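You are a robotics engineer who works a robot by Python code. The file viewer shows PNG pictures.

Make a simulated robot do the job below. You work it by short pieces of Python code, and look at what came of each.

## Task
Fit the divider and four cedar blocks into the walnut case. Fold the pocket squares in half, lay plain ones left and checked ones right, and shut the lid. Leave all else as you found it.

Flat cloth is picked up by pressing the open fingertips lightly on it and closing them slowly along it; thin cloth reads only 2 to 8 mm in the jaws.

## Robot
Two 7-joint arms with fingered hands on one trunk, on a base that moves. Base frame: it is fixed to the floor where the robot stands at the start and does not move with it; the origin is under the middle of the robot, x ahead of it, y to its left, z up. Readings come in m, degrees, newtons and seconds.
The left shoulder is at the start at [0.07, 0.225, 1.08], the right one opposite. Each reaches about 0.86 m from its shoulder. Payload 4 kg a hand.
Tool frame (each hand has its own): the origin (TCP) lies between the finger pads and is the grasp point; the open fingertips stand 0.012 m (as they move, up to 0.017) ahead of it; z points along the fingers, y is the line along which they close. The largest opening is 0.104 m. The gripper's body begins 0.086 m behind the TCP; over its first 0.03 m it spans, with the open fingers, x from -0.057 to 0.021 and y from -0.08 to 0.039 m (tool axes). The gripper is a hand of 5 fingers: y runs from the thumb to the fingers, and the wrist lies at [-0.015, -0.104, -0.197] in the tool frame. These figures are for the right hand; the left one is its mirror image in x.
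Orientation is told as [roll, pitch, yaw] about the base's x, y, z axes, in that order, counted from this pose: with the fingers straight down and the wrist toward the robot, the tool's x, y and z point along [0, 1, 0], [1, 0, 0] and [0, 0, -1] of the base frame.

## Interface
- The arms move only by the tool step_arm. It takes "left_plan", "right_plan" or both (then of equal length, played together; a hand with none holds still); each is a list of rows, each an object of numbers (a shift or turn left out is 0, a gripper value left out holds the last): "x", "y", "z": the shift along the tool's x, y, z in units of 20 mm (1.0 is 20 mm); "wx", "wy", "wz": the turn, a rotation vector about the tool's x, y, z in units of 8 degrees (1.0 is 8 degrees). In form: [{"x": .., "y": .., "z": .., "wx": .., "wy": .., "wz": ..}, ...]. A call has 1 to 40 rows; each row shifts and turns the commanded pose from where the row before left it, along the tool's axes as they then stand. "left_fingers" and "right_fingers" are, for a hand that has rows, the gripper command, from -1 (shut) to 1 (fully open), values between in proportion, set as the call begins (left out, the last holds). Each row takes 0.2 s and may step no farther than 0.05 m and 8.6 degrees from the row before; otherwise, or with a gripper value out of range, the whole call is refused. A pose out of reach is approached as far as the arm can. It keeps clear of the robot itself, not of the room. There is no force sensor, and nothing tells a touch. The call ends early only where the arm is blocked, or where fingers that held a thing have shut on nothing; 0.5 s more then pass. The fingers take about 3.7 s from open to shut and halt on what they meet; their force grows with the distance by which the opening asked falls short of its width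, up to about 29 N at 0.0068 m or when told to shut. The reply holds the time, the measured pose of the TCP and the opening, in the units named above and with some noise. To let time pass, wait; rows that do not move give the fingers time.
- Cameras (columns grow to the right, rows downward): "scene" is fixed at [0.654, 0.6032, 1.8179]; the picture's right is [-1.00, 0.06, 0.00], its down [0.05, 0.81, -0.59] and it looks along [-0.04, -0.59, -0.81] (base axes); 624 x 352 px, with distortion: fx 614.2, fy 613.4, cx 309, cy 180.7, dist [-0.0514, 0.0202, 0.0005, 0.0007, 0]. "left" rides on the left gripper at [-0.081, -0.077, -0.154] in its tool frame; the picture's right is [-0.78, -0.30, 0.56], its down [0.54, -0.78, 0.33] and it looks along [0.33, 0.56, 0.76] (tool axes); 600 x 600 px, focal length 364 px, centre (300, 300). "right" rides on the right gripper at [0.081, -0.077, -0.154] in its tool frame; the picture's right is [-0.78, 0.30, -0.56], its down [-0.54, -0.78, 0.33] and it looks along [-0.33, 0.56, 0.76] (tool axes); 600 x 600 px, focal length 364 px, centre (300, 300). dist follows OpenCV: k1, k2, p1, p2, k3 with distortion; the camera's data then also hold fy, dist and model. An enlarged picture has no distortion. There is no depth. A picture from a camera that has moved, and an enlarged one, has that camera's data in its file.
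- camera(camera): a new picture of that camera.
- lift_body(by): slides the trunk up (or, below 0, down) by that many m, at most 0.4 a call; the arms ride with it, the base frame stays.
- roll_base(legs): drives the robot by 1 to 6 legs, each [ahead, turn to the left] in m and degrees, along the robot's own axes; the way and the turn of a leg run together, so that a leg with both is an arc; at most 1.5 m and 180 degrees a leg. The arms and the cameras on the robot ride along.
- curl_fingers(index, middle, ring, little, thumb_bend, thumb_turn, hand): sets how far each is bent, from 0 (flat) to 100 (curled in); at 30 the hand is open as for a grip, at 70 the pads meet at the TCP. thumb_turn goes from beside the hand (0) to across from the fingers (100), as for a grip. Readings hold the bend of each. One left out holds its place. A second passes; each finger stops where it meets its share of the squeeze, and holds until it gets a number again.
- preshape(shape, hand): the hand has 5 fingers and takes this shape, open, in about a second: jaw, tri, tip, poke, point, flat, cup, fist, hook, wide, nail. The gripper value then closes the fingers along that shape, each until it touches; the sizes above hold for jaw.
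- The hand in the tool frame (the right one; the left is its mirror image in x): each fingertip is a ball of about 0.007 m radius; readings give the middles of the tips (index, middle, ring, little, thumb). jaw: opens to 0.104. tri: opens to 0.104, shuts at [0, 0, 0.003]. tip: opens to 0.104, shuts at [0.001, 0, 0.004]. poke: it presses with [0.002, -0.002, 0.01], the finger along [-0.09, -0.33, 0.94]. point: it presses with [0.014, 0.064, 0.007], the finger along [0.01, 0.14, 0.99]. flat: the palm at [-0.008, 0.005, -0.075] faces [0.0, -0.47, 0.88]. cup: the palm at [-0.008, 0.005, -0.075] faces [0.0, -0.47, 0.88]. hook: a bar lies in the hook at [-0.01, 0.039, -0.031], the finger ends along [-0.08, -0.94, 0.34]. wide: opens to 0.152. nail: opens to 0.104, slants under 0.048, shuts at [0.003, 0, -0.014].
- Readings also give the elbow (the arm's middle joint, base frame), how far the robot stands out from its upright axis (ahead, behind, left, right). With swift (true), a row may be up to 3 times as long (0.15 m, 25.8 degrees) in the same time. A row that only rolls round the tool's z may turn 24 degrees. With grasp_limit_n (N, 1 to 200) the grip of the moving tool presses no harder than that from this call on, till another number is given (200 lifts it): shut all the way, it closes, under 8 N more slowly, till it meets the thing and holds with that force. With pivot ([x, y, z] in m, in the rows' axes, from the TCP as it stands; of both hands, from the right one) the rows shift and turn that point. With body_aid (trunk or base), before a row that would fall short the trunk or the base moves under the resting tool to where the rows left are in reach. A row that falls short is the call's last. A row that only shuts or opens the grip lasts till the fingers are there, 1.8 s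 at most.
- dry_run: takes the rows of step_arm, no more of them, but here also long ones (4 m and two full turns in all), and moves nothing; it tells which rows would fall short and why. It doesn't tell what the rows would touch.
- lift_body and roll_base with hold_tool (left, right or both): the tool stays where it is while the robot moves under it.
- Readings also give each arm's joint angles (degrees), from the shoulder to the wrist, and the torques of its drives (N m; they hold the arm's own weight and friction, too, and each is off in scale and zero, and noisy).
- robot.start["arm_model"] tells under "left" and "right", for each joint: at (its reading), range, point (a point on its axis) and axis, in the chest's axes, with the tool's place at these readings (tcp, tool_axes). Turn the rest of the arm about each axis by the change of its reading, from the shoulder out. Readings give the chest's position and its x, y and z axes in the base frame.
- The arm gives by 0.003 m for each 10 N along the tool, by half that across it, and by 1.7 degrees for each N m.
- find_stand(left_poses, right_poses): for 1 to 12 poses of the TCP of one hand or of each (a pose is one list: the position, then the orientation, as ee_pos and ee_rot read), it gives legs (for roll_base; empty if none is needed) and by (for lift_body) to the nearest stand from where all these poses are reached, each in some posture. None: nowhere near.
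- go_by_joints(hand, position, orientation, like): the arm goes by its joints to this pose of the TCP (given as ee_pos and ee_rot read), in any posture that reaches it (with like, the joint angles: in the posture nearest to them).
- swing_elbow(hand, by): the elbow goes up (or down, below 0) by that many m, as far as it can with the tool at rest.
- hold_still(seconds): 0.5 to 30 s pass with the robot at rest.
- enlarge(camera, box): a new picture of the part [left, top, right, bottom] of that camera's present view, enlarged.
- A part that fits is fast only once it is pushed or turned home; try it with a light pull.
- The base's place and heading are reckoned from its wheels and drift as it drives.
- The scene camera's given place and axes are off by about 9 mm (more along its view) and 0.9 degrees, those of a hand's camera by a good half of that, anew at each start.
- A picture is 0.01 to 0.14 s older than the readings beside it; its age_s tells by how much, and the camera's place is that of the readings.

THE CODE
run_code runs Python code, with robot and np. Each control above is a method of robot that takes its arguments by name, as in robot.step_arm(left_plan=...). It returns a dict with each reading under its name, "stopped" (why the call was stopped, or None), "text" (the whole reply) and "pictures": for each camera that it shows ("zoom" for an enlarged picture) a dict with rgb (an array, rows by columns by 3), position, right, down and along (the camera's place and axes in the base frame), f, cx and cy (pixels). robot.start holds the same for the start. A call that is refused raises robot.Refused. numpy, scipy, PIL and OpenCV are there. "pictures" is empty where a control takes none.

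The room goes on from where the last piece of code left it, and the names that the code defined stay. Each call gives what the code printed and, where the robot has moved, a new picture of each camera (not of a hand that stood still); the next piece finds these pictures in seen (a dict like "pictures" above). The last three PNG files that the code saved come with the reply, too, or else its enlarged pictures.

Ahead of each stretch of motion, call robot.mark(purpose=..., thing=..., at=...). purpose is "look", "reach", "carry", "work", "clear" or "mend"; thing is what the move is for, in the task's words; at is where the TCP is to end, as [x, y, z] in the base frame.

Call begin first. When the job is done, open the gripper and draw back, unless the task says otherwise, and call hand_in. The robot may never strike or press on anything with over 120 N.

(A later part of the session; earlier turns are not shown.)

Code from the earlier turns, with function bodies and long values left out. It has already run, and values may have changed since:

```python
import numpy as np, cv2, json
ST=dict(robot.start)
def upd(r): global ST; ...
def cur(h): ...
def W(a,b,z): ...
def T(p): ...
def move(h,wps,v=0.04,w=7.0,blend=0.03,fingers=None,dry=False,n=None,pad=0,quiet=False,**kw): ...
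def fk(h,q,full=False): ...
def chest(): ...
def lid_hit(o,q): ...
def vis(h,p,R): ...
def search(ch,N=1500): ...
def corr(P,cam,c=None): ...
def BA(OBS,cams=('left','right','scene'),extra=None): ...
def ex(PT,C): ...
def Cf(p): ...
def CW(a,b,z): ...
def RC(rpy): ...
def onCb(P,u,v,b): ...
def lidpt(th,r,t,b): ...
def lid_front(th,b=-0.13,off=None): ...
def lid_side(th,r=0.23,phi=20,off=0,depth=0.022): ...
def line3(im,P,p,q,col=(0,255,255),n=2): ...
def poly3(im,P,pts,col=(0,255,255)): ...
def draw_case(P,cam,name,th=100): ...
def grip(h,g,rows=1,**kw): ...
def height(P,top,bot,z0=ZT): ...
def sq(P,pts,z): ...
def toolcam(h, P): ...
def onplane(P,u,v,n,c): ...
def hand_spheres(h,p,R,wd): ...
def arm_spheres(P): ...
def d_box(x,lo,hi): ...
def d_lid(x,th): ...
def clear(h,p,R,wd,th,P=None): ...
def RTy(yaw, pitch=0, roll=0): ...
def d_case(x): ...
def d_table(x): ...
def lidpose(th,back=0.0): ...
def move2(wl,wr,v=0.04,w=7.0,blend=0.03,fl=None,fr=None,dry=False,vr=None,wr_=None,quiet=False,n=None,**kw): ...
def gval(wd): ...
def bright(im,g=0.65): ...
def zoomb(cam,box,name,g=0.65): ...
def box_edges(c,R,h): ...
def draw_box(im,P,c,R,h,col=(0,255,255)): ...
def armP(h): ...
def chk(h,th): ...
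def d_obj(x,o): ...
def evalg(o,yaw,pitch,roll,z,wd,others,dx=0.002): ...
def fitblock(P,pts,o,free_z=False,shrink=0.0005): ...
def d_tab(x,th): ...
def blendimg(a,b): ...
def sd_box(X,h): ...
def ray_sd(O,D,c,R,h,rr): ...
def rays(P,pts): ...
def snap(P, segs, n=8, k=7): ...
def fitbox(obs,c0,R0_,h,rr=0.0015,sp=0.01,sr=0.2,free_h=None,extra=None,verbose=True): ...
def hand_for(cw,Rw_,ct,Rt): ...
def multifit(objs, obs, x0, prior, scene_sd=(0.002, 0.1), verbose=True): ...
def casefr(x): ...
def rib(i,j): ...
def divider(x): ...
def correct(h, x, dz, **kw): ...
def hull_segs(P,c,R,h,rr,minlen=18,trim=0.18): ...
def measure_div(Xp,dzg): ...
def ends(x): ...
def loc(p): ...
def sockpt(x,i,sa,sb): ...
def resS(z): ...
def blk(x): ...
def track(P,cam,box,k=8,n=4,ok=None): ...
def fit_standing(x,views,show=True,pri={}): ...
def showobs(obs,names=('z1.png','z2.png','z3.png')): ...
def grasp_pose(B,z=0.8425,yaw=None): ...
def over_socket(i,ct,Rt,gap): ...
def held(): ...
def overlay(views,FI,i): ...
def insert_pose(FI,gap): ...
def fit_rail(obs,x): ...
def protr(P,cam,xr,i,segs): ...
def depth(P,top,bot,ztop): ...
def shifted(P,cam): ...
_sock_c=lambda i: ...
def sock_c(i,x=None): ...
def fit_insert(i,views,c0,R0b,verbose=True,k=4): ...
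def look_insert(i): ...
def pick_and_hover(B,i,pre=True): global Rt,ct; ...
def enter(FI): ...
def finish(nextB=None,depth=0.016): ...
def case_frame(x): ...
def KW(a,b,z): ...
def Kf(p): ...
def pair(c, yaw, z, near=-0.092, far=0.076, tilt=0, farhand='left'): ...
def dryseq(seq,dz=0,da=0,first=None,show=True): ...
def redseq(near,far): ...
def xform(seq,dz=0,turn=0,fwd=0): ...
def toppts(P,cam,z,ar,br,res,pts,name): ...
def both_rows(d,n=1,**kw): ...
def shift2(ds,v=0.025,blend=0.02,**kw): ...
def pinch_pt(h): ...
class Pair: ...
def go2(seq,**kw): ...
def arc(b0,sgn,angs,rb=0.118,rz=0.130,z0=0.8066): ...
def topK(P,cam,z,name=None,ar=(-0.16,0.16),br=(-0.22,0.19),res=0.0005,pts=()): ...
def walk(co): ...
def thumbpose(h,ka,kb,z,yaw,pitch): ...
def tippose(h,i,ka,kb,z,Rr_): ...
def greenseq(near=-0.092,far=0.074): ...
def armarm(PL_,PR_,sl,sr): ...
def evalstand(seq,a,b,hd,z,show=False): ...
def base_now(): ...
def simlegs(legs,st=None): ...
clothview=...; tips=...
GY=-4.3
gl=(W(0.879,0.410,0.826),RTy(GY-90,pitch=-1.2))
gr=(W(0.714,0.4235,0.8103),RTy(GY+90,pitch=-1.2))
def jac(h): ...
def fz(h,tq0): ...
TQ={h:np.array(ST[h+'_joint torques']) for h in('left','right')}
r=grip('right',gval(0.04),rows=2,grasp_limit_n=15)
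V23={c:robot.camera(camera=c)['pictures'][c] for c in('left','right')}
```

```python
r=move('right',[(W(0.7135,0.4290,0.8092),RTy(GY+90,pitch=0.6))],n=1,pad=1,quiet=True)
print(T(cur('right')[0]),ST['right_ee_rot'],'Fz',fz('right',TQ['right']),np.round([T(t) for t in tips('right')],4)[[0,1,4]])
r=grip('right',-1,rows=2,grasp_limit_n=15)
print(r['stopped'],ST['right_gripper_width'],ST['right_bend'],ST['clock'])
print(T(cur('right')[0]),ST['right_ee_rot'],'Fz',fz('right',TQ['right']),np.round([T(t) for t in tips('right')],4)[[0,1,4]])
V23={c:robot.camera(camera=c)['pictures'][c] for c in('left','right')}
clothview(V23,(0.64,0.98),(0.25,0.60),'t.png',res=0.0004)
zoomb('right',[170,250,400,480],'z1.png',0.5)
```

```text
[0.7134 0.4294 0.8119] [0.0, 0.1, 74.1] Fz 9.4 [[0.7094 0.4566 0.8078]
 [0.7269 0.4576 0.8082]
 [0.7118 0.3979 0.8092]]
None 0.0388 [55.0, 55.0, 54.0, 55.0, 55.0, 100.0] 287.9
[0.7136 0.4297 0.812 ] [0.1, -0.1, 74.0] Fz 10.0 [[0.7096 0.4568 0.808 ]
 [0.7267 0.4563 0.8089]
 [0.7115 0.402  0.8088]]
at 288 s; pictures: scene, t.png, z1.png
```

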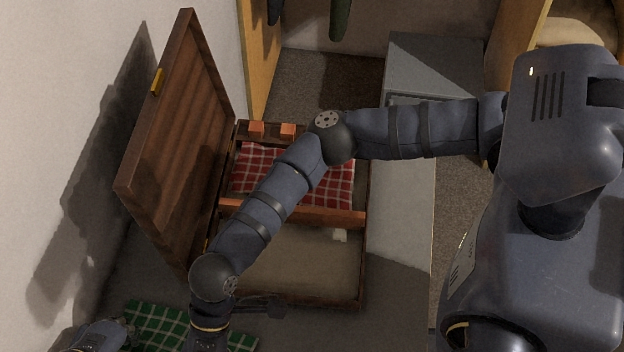

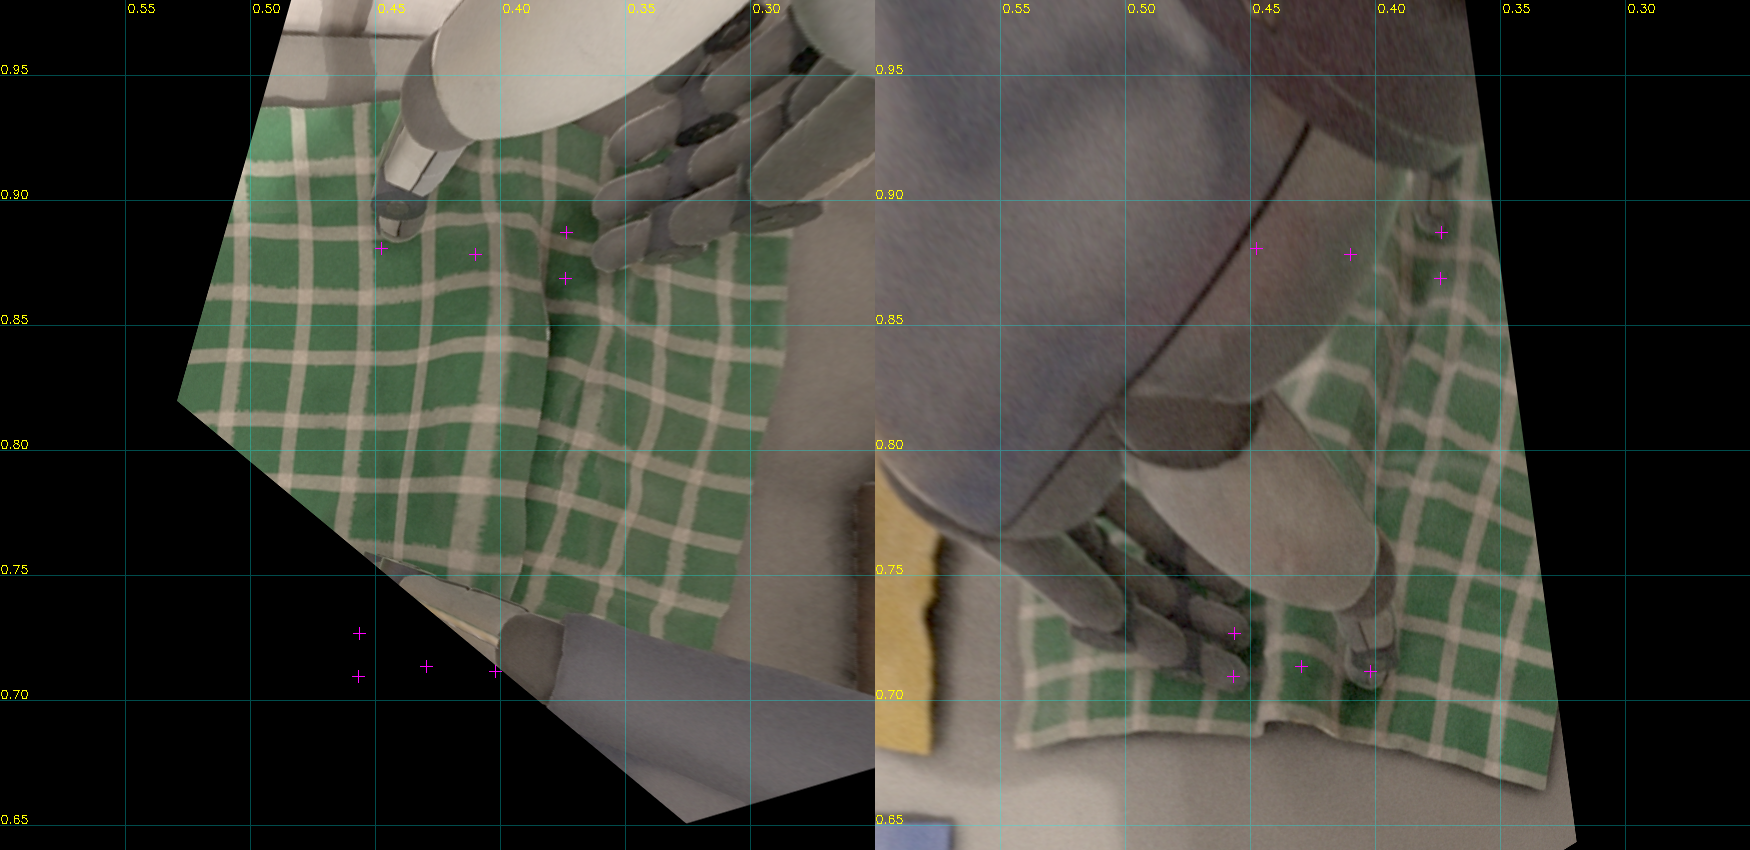

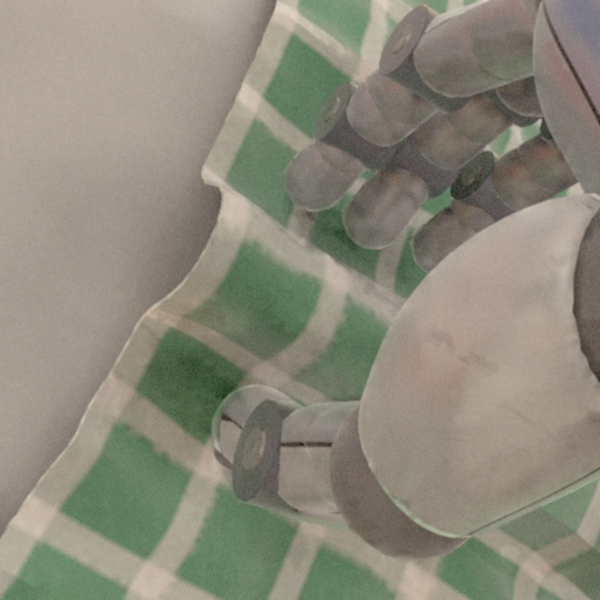

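```python
r=upd(robot.step_arm(right_plan=[dict(z=-0.075)]+[dict(x=0.)]*7,right_fingers=-1,grasp_limit_n=25))
print(r['stopped'],ST['right_gripper_width'],ST['right_bend'],ST['clock'])
print(T(cur('right')[0]),ST['right_ee_rot'],'Fz',fz('right',TQ['right']),np.round([T(t) for t in tips('right')],4)[[0,1,4]])
V23={c:robot.camera(camera=c)['pictures'][c] for c in('left','right')}
clothview(V23,(0.64,0.98),(0.25,0.60),'t.png',res=0.0004)
zoomb('right',[170,250,400,480],'z1.png',0.5)
```

```text
None 0.0392 [55.0, 55.0, 54.0, 55.0, 55.0, 100.0] 289.7
[0.7135 0.4288 0.8118] [0.1, 0.1, 74.1] Fz 6.4 [[0.7098 0.455  0.8081]
 [0.7266 0.4555 0.8086]
 [0.7116 0.4012 0.8086]]
at 290 s; pictures: scene, t.png, z1.png
```

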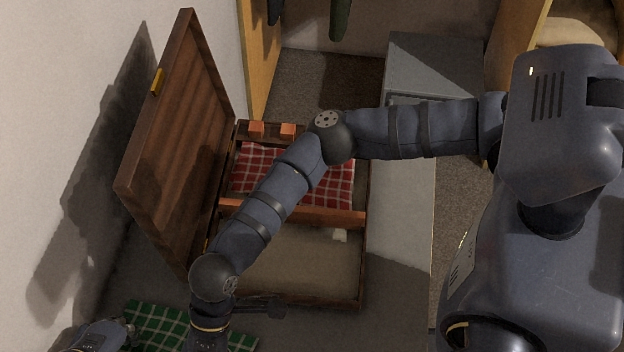

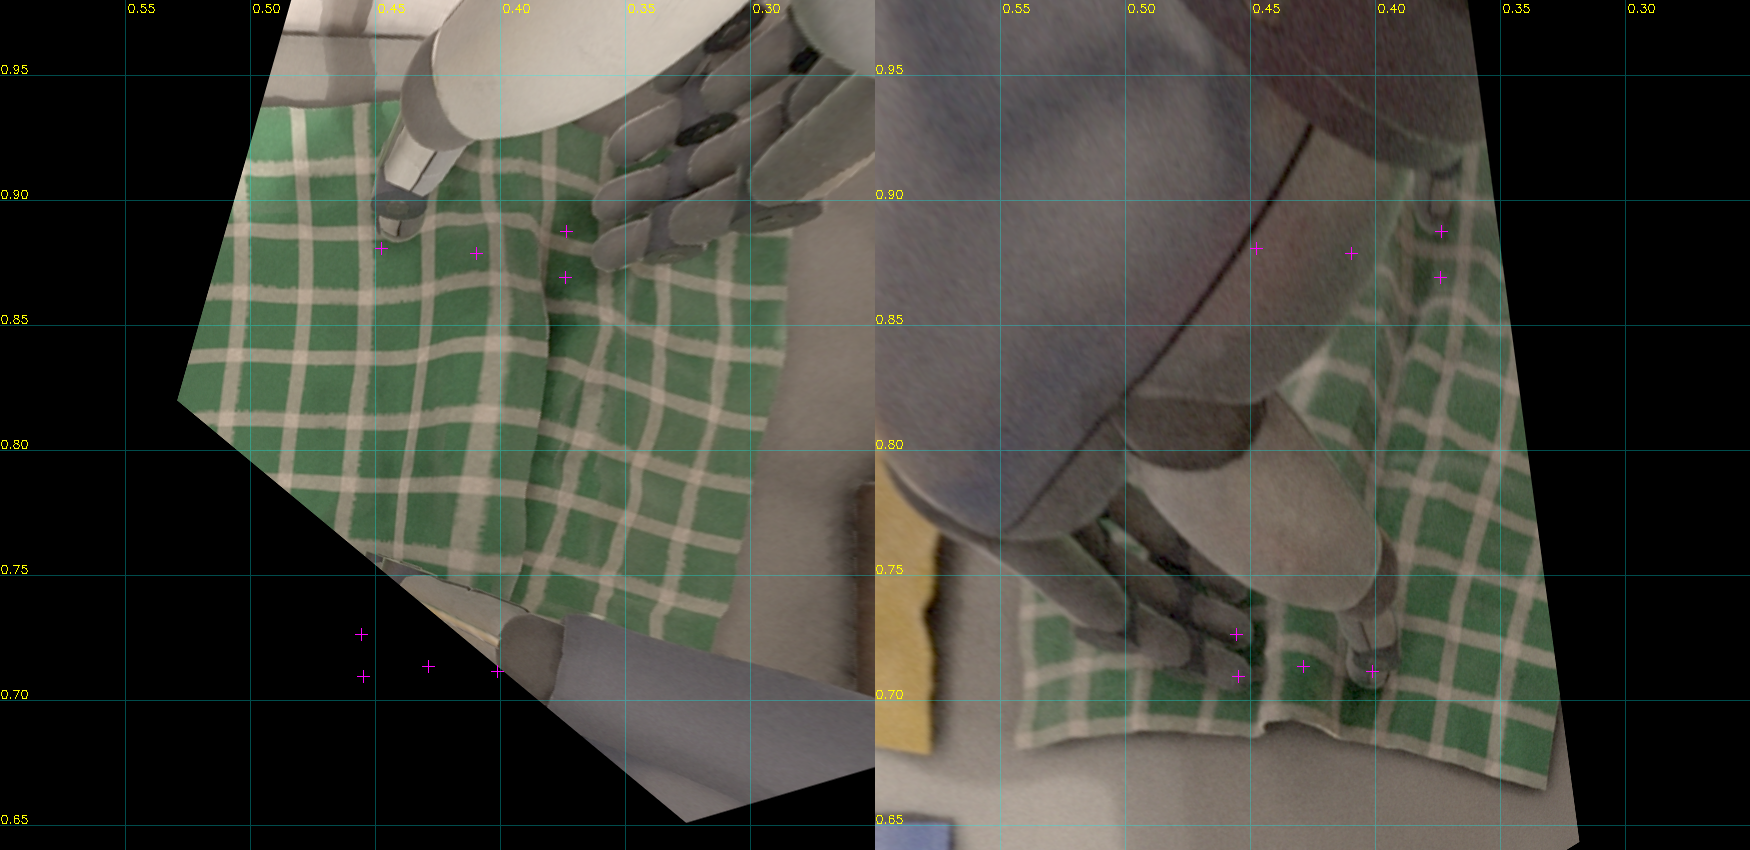

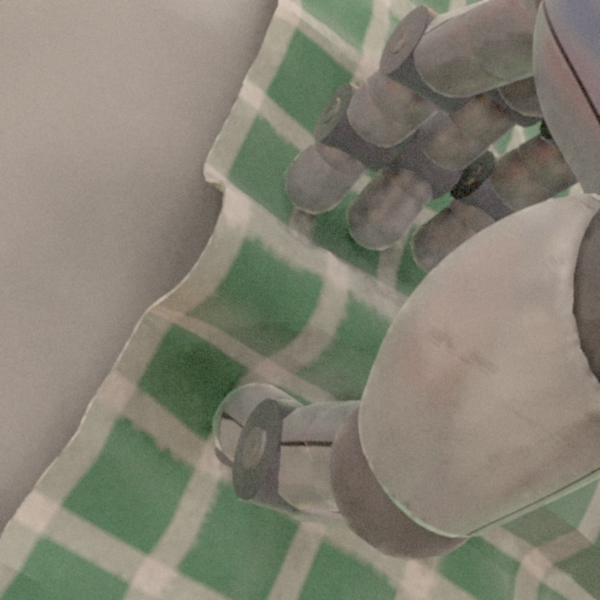

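```python
def st(h):
    print(h,'stop',ST['stopped'],'w',ST[h+'_gripper_width'],ST[h+'_bend'],'t',ST['clock'],np.round(T(cur(h)[0]),4),ST[h+'_ee_rot'],'Fz',fz(h,TQ[h]),np.round([T(t) for t in tips(h)],4)[[0,1,4]].tolist())
r=upd(robot.step_arm(right_plan=[dict(z=-0.05)]+[dict(x=0.)]*7,right_fingers=-1))
st('right')
V23={c:robot.camera(camera=c)['pictures'][c] for c in('left','right')}
clothview(V23,(0.64,0.98),(0.25,0.60),'t.png',res=0.0004)
zoomb('right',[170,250,400,480],'z1.png',0.5)
```

```text
right stop None w 0.0398 [55.0, 55.0, 54.0, 55.0, 55.0, 100.0] t 291.5 [0.7141 0.4284 0.812 ] [0.0, 0.2, 74.0] Fz 5.5 [[0.7101, 0.4565, 0.8076], [0.7272, 0.4551, 0.8088], [0.7121, 0.4008, 0.8089]]
at 292 s; pictures: scene, t.png, z1.png
```

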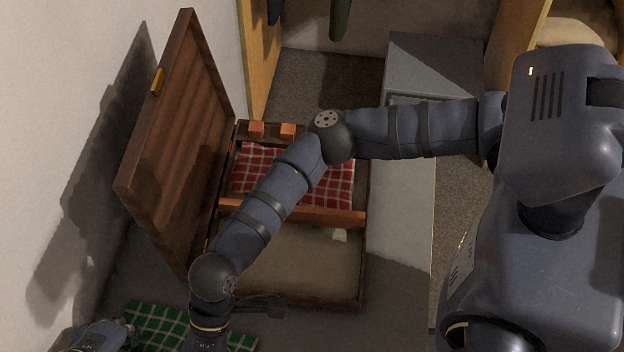

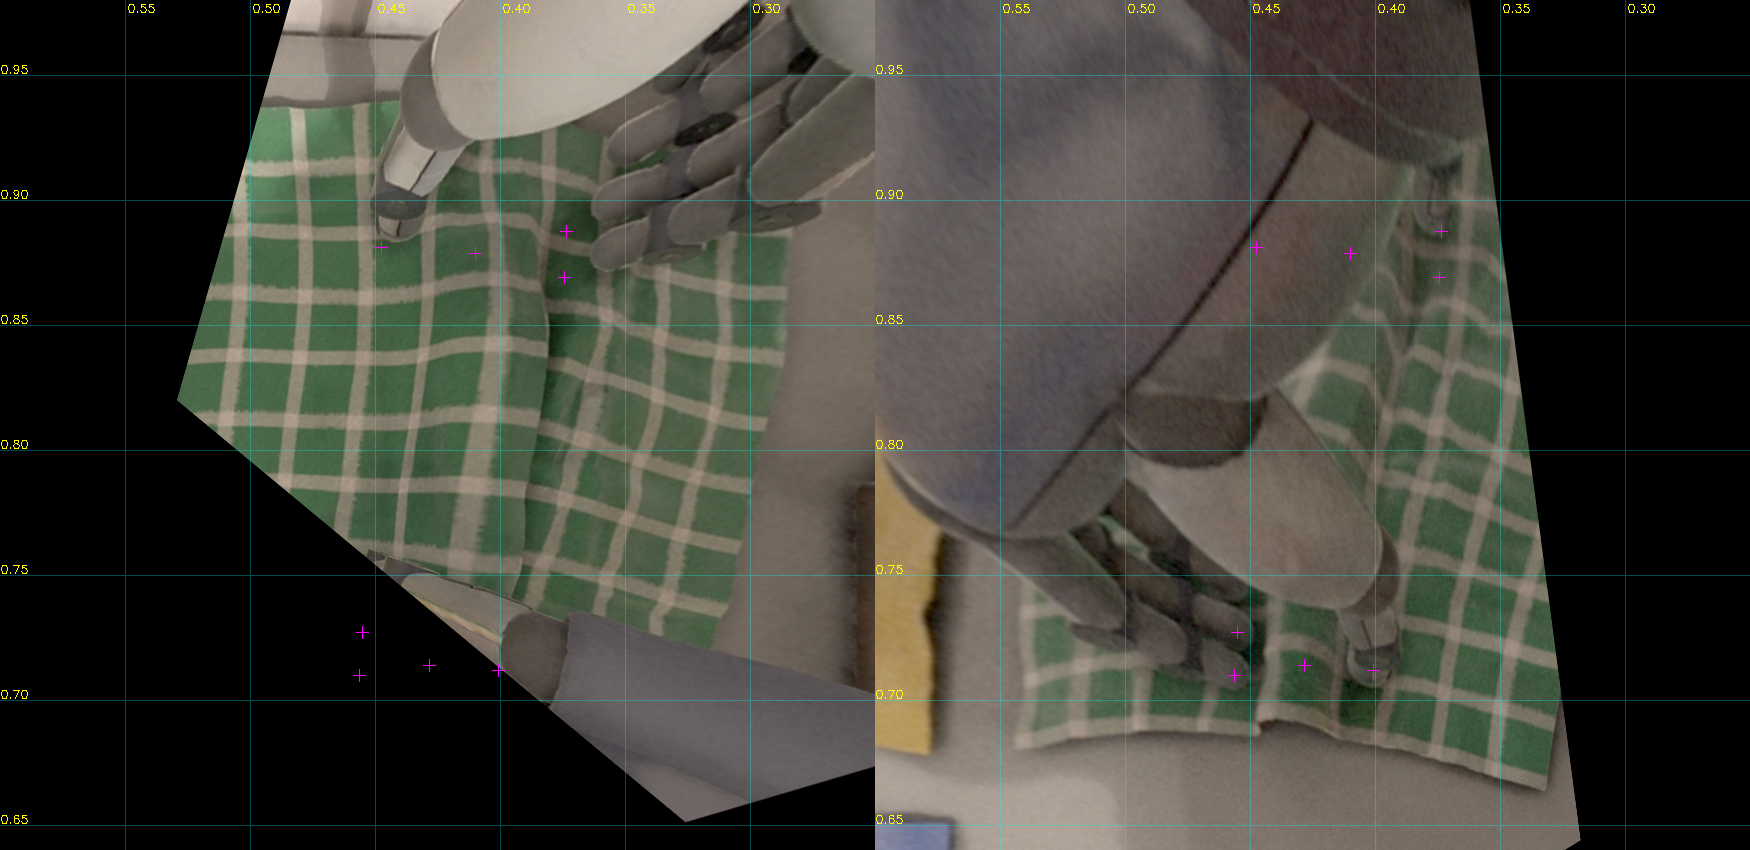

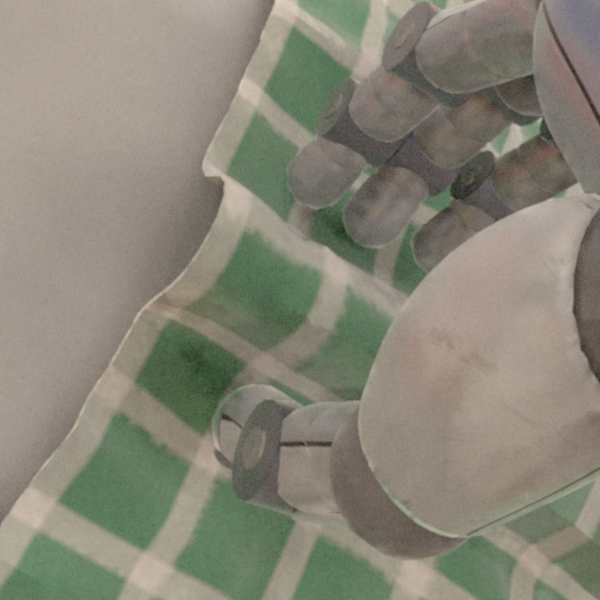

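```python
r=grip('right',gval(0.02),rows=2)
st('right');print(r['text'][:300])
```

```text
right stop None w 0.0401 [56.0, 55.0, 54.0, 55.0, 55.0, 100.0] t 297.2 [0.7142 0.4281 0.8118] [0.0, 0.4, 74.0] Fz 4.3 [[0.7101, 0.4549, 0.8076], [0.7273, 0.4547, 0.8085], [0.7122, 0.4004, 0.8088]]
clock: 297.2
left_ee_pos: [0.9434, 0.2248, 0.8266]
left_ee_rot: [-0.2, -1.0, -105.6]
left_gripper_width: 0.0583
left_shape: jaw
left_bend: [47.0, 47.0, 48.0, 47.0, 47.0, 100.0]
left_fingertips: [[-0.0071, 0.0362, 0.0043], [0.0113, 0.0355, 0.0044], [0.0281, 0.0364, 0.0001], [0.0414, 0.0388, -0.0126],
at 297 s; pictures: scene
```

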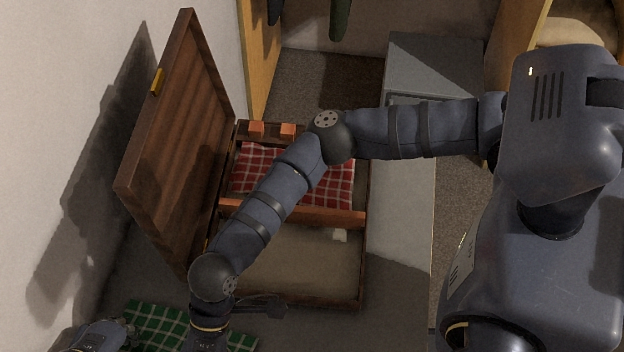

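```python
r=upd(robot.step_arm(right_plan=[dict(z=-0.04)]+[dict(x=0.)]*2,right_fingers=gval(0.044),grasp_limit_n=7))
st('right')
r=grip('right',-1,rows=2)
st('right')
V23={c:robot.camera(camera=c)['pictures'][c] for c in('left','right')}
clothview(V23,(0.64,0.98),(0.25,0.60),'t.png',res=0.0004)
zoomb('right',[170,250,400,480],'z1.png',0.5)
```

```text
right stop None w 0.0442 [53.0, 53.0, 53.0, 53.0, 53.0, 100.0] t 298.2 [0.7146 0.4267 0.8117] [0.1, 0.4, 74.0] Fz 2.5 [[0.7113, 0.4566, 0.8073], [0.7274, 0.4553, 0.8072], [0.7123, 0.3974, 0.8085]]
right stop None w 0.0 [68.0, 70.0, 72.0, 72.0, 70.0, 100.0] t 301.1 [0.7139 0.4282 0.8125] [0.0, 0.4, 74.1] Fz 5.1 [[0.7086, 0.4375, 0.8079], [0.7266, 0.4333, 0.8081], [0.7135, 0.4225, 0.8096]]
at 301 s; pictures: scene, right, t.png, z1.png
```

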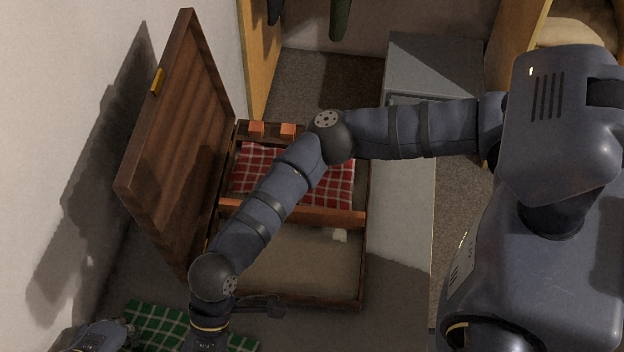

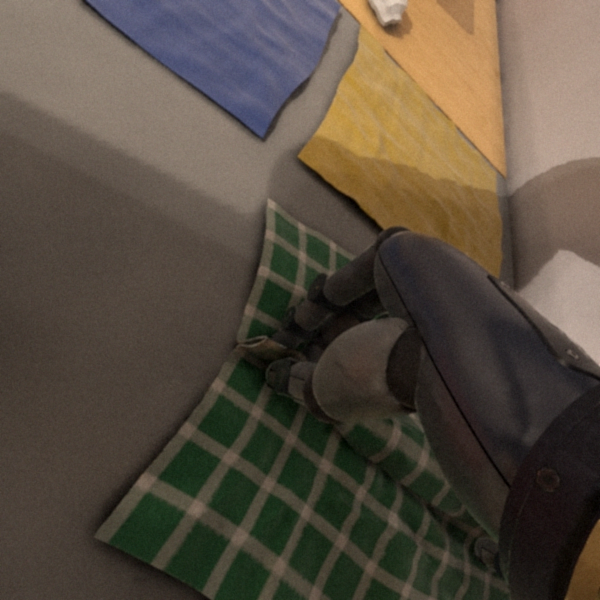

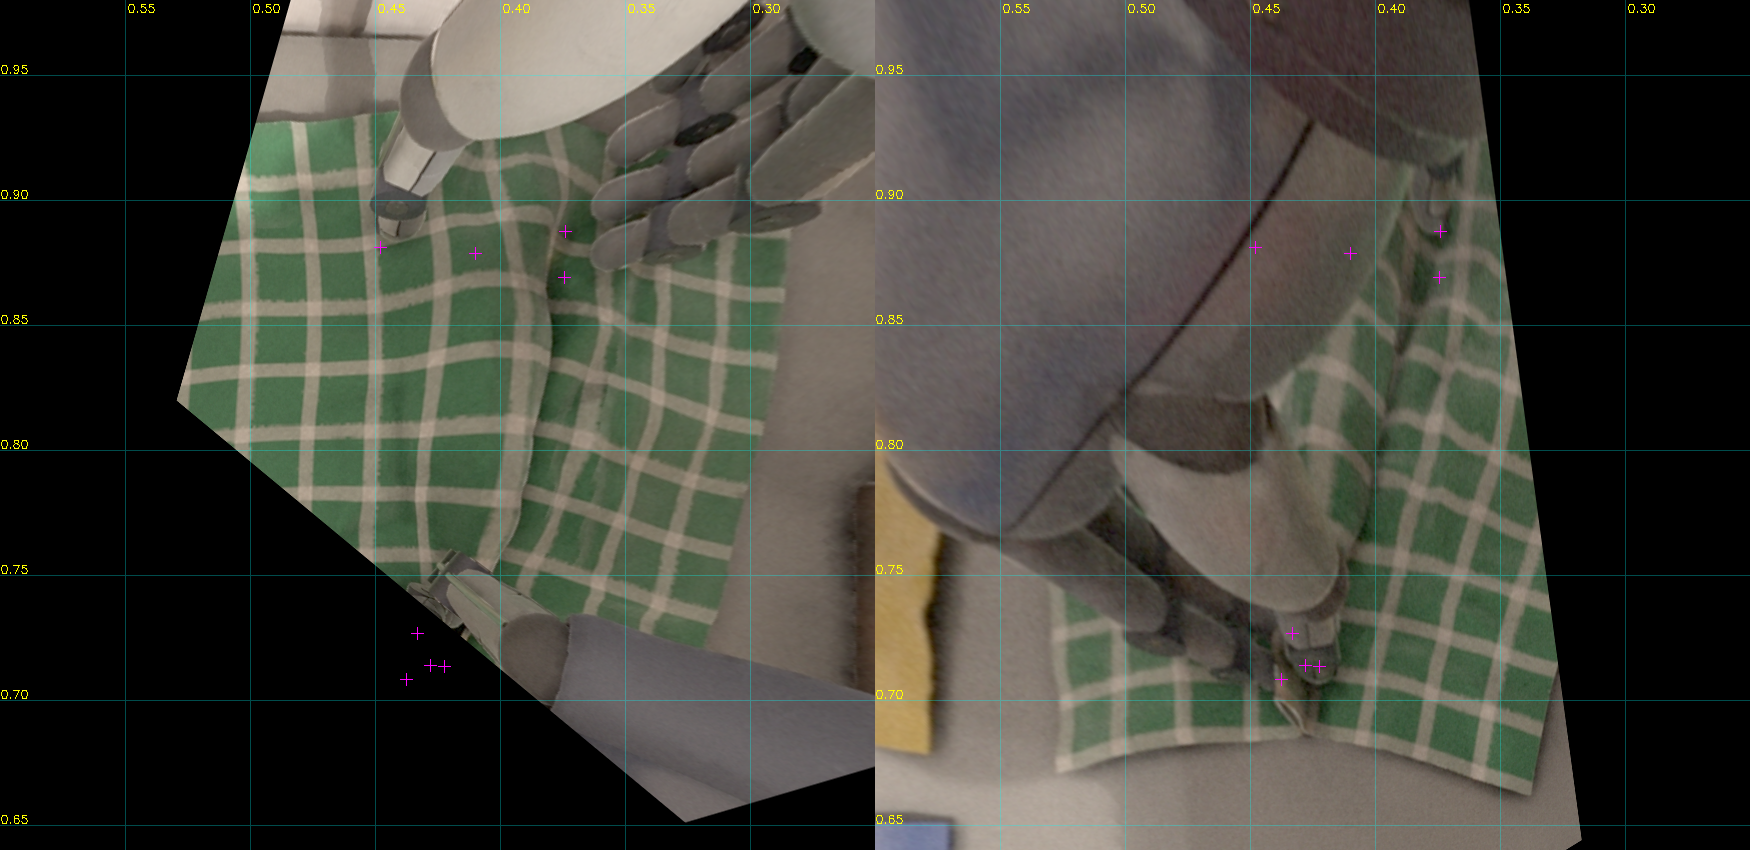

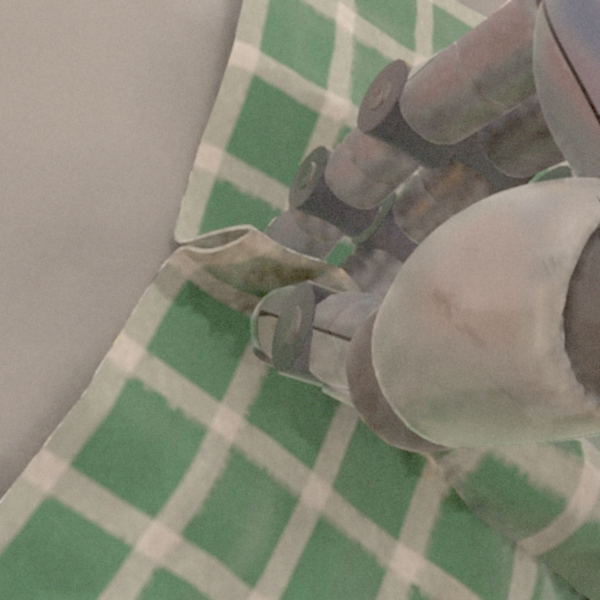

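```python
pL=W(0.877,0.4055,0.8110)
robot.mark(purpose='work',thing='green checked pocket square: pinch its centre line',at=pL.tolist())
r=move('left',[(pL,RTy(-7-90,pitch=-0.8))],n=3,pad=1,quiet=True)
st('left')
r=grip('left',-1,rows=2,grasp_limit_n=7)
st('left')
V23={c:robot.camera(camera=c)['pictures'][c] for c in('left','right')}
clothview(V23,(0.64,0.98),(0.25,0.60),'t.png',res=0.0004)
zoomb('left',[200,250,430,480],'z1.png',0.5)
```

```text
left stop None w 0.0589 [47.0, 47.0, 48.0, 47.0, 47.0, 100.0] t 302.5 [0.8767 0.4057 0.8124] [0.0, -0.9, -108.8] Fz 1.2 [[0.8651, 0.3706, 0.8087], [0.8835, 0.369, 0.8086], [0.8811, 0.4433, 0.8081]]
left stop None w 0.002 [72.0, 72.0, 72.0, 72.0, 59.0, 100.0] t 305.6 [0.877  0.4056 0.8115] [0.0, -0.8, -108.6] Fz 1.1 [[0.8722, 0.4108, 0.8098], [0.8885, 0.4081, 0.8082], [0.8776, 0.424, 0.8093]]
at 306 s; pictures: scene, left, t.png, z1.png
```

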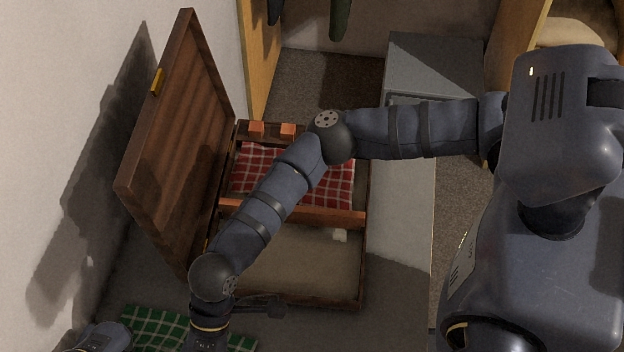

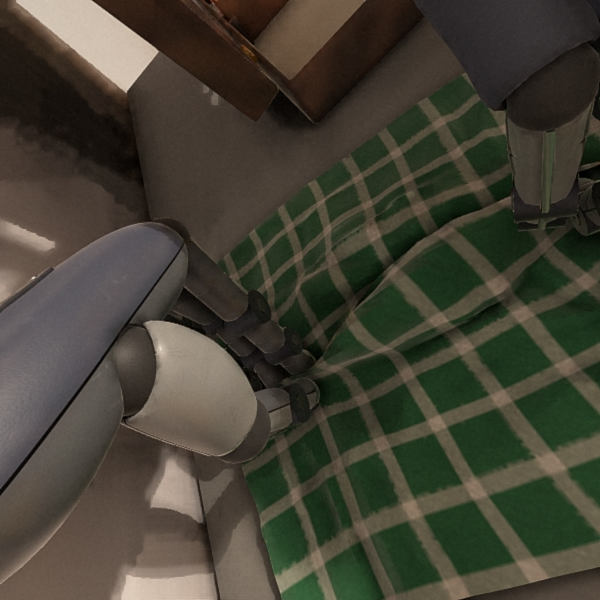

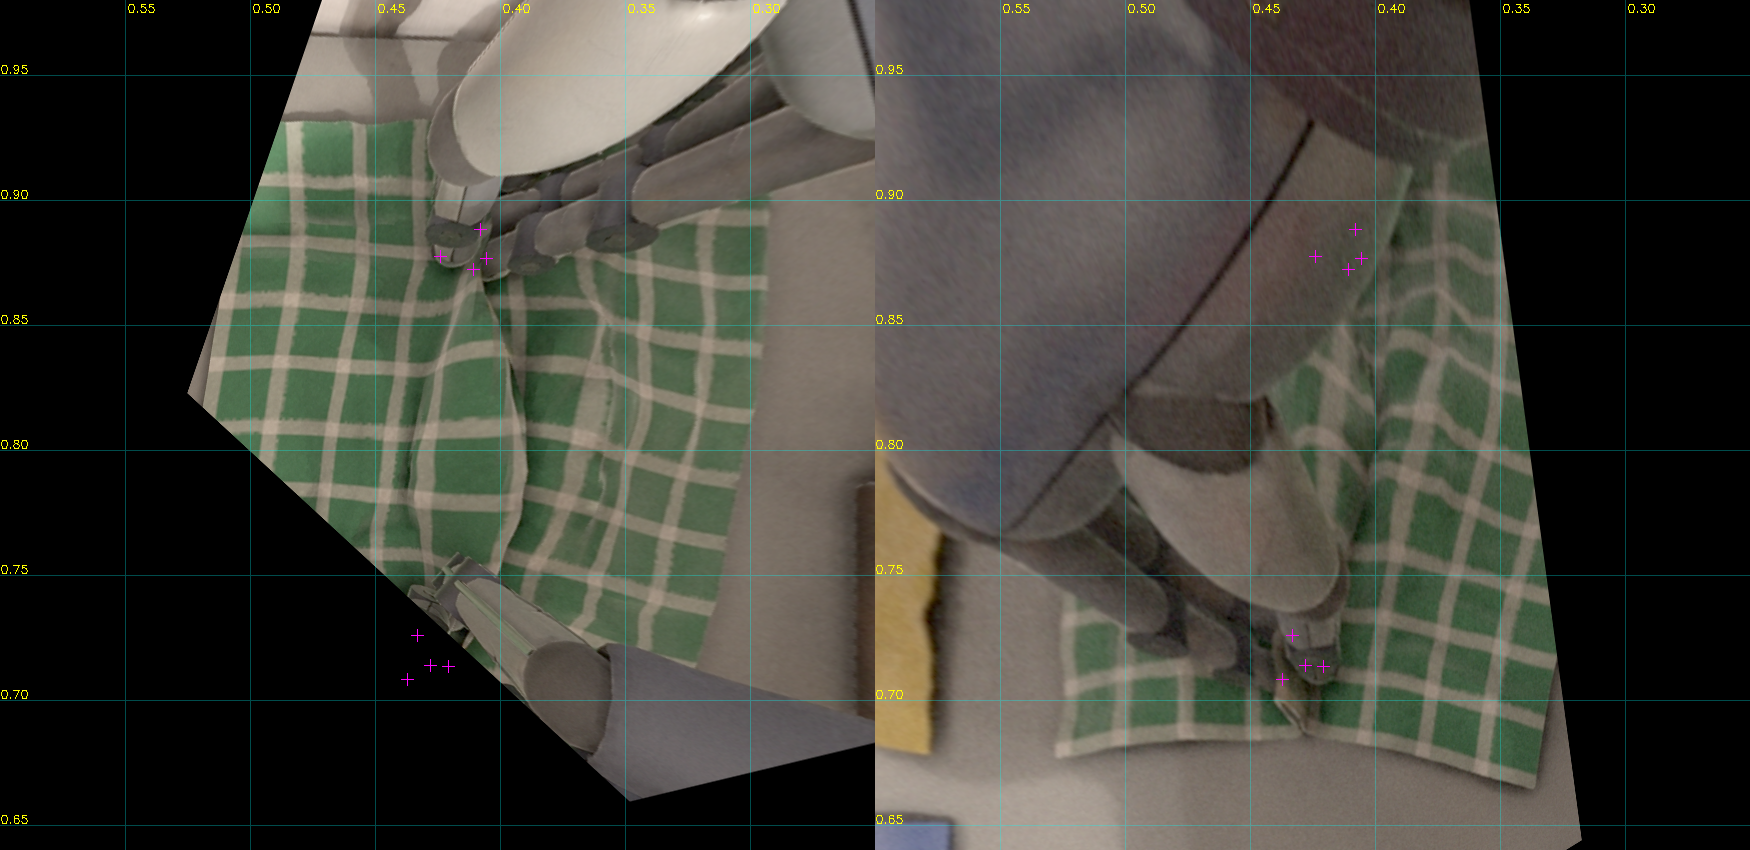

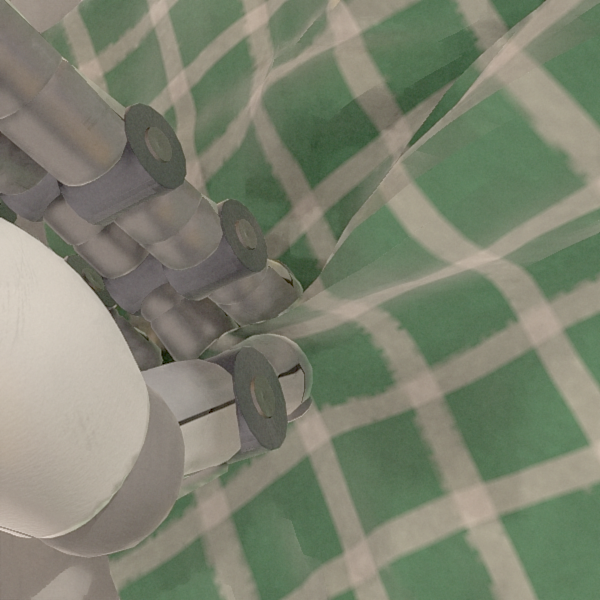

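```python
robot.mark(purpose='mend',thing='green checked pocket square: centre the far pinch',at=pL.tolist())
r=move('left',[(W(0.877,0.4055,0.819),RTy(-7-90,pitch=0.5))],n=2,pad=8,fingers=gval(0.058),grasp_limit_n=15,quiet=True)
st('left')
V23={c:robot.camera(camera=c)['pictures'][c] for c in('left','right')}
clothview(V23,(0.64,0.98),(0.25,0.60),'t.png',res=0.0004)
zoomb('left',[200,230,450,480],'z1.png',0.5)
```

```text
left stop None w 0.0559 [48.0, 48.0, 48.0, 48.0, 48.0, 100.0] t 308.0 [0.8767 0.4049 0.8186] [0.0, 0.5, -108.6] Fz -0.2 [[0.8659, 0.3695, 0.8147], [0.8832, 0.3686, 0.8143], [0.8812, 0.4417, 0.8156]]
at 308 s; pictures: scene, left, t.png, z1.png
```

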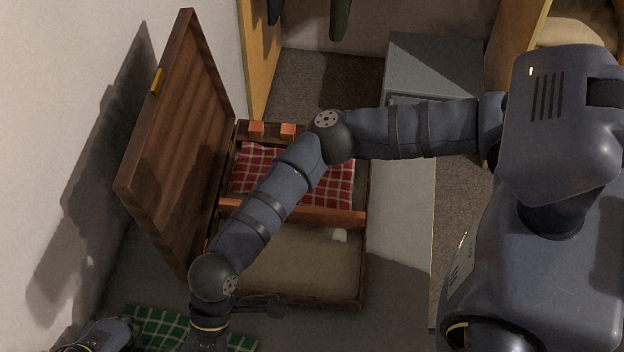

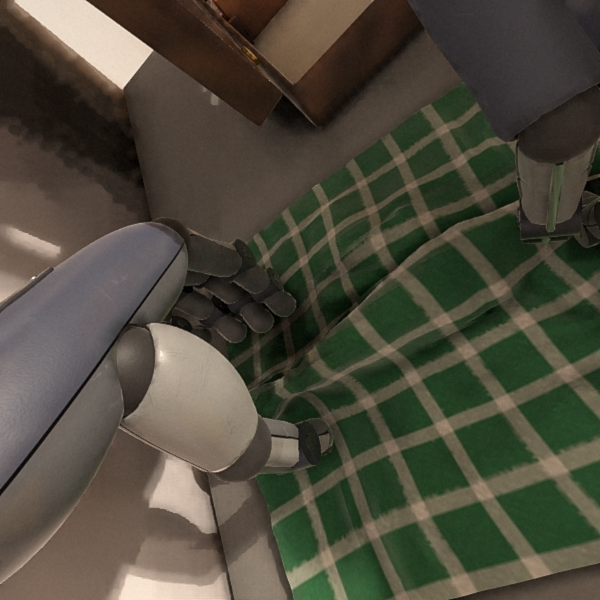

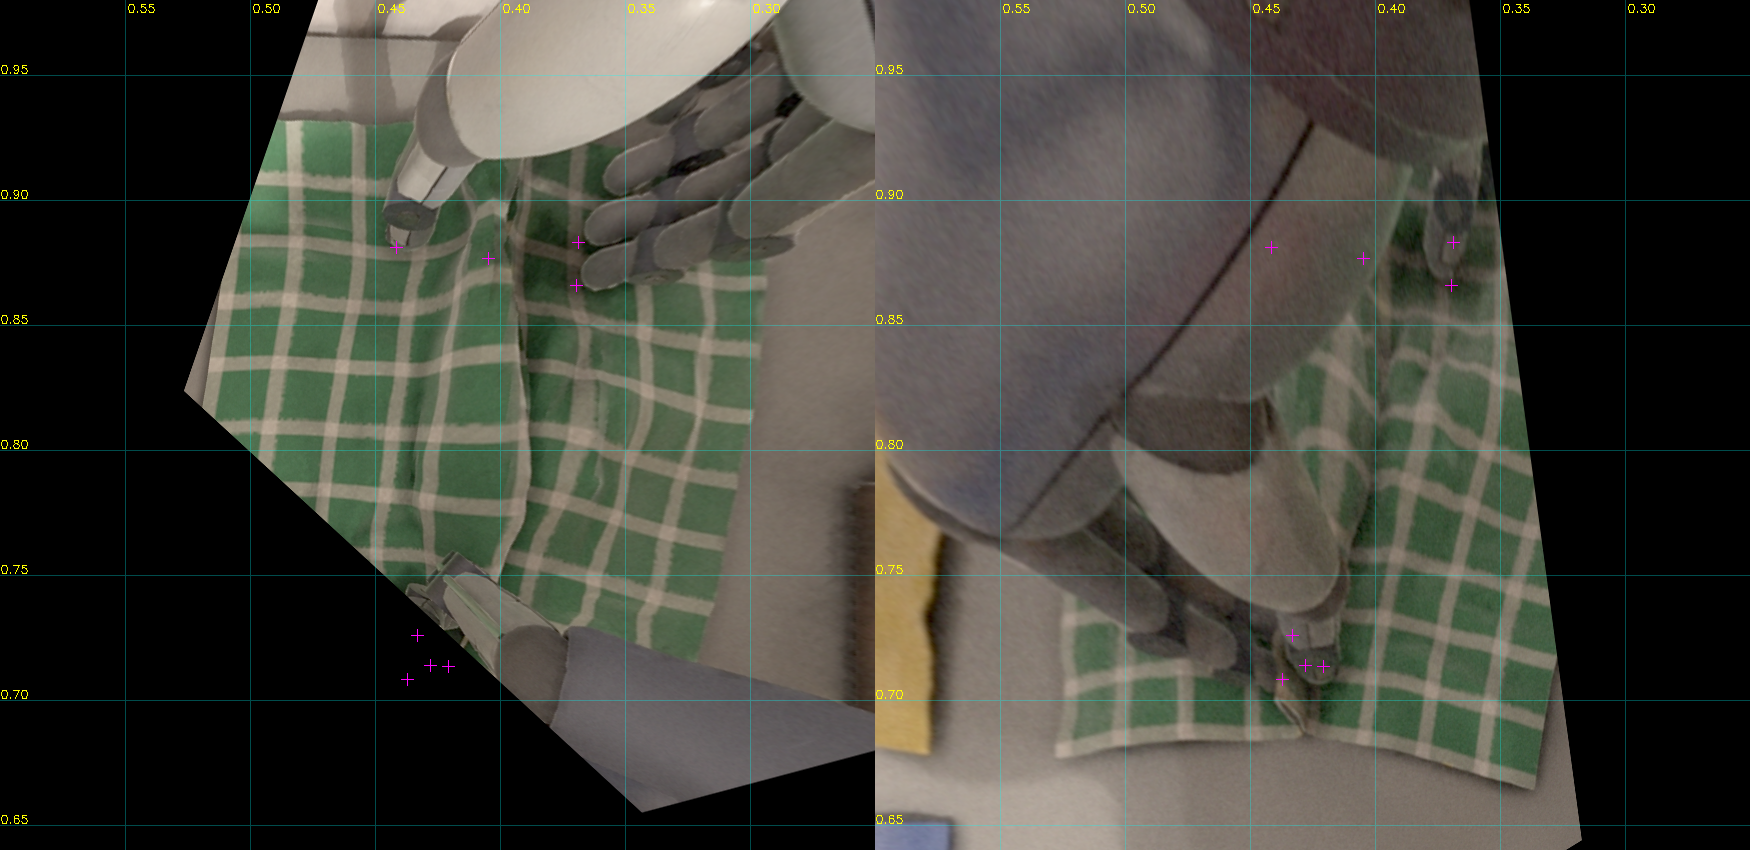

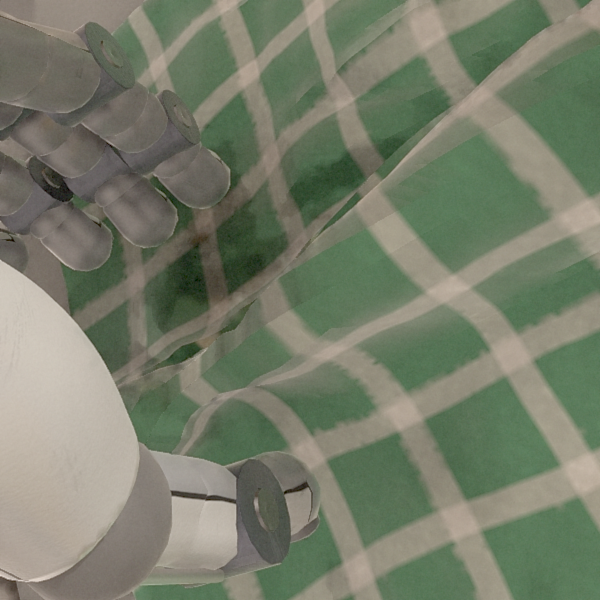

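```python
pL=W(0.876,0.4035,0.8113)
r=move('left',[(pL,RTy(-7-90,pitch=0.4))],n=2,pad=1,quiet=True)
st('left')
r=grip('left',-1,rows=2,grasp_limit_n=7)
st('left')
V23={c:robot.camera(camera=c)['pictures'][c] for c in('left','right')}
clothview(V23,(0.64,0.98),(0.25,0.60),'t.png',res=0.0004)
zoomb('left',[200,230,450,480],'z1.png',0.5)
```

```text
left stop None w 0.0574 [48.0, 48.0, 48.0, 48.0, 48.0, 100.0] t 308.9 [0.8767 0.4042 0.8124] [0.1, 0.3, -108.6] Fz 2.6 [[0.8659, 0.3689, 0.8086], [0.8833, 0.368, 0.8082], [0.8813, 0.4411, 0.8093]]
left stop None w 0.0 [65.0, 70.0, 71.0, 71.0, 70.0, 100.0] t 312.1 [0.8766 0.4041 0.8131] [0.1, 0.5, -108.6] Fz 3.9 [[0.869, 0.3905, 0.8097], [0.8868, 0.398, 0.8078], [0.8756, 0.408, 0.8104]]
at 312 s; pictures: scene, left, t.png, z1.png
```

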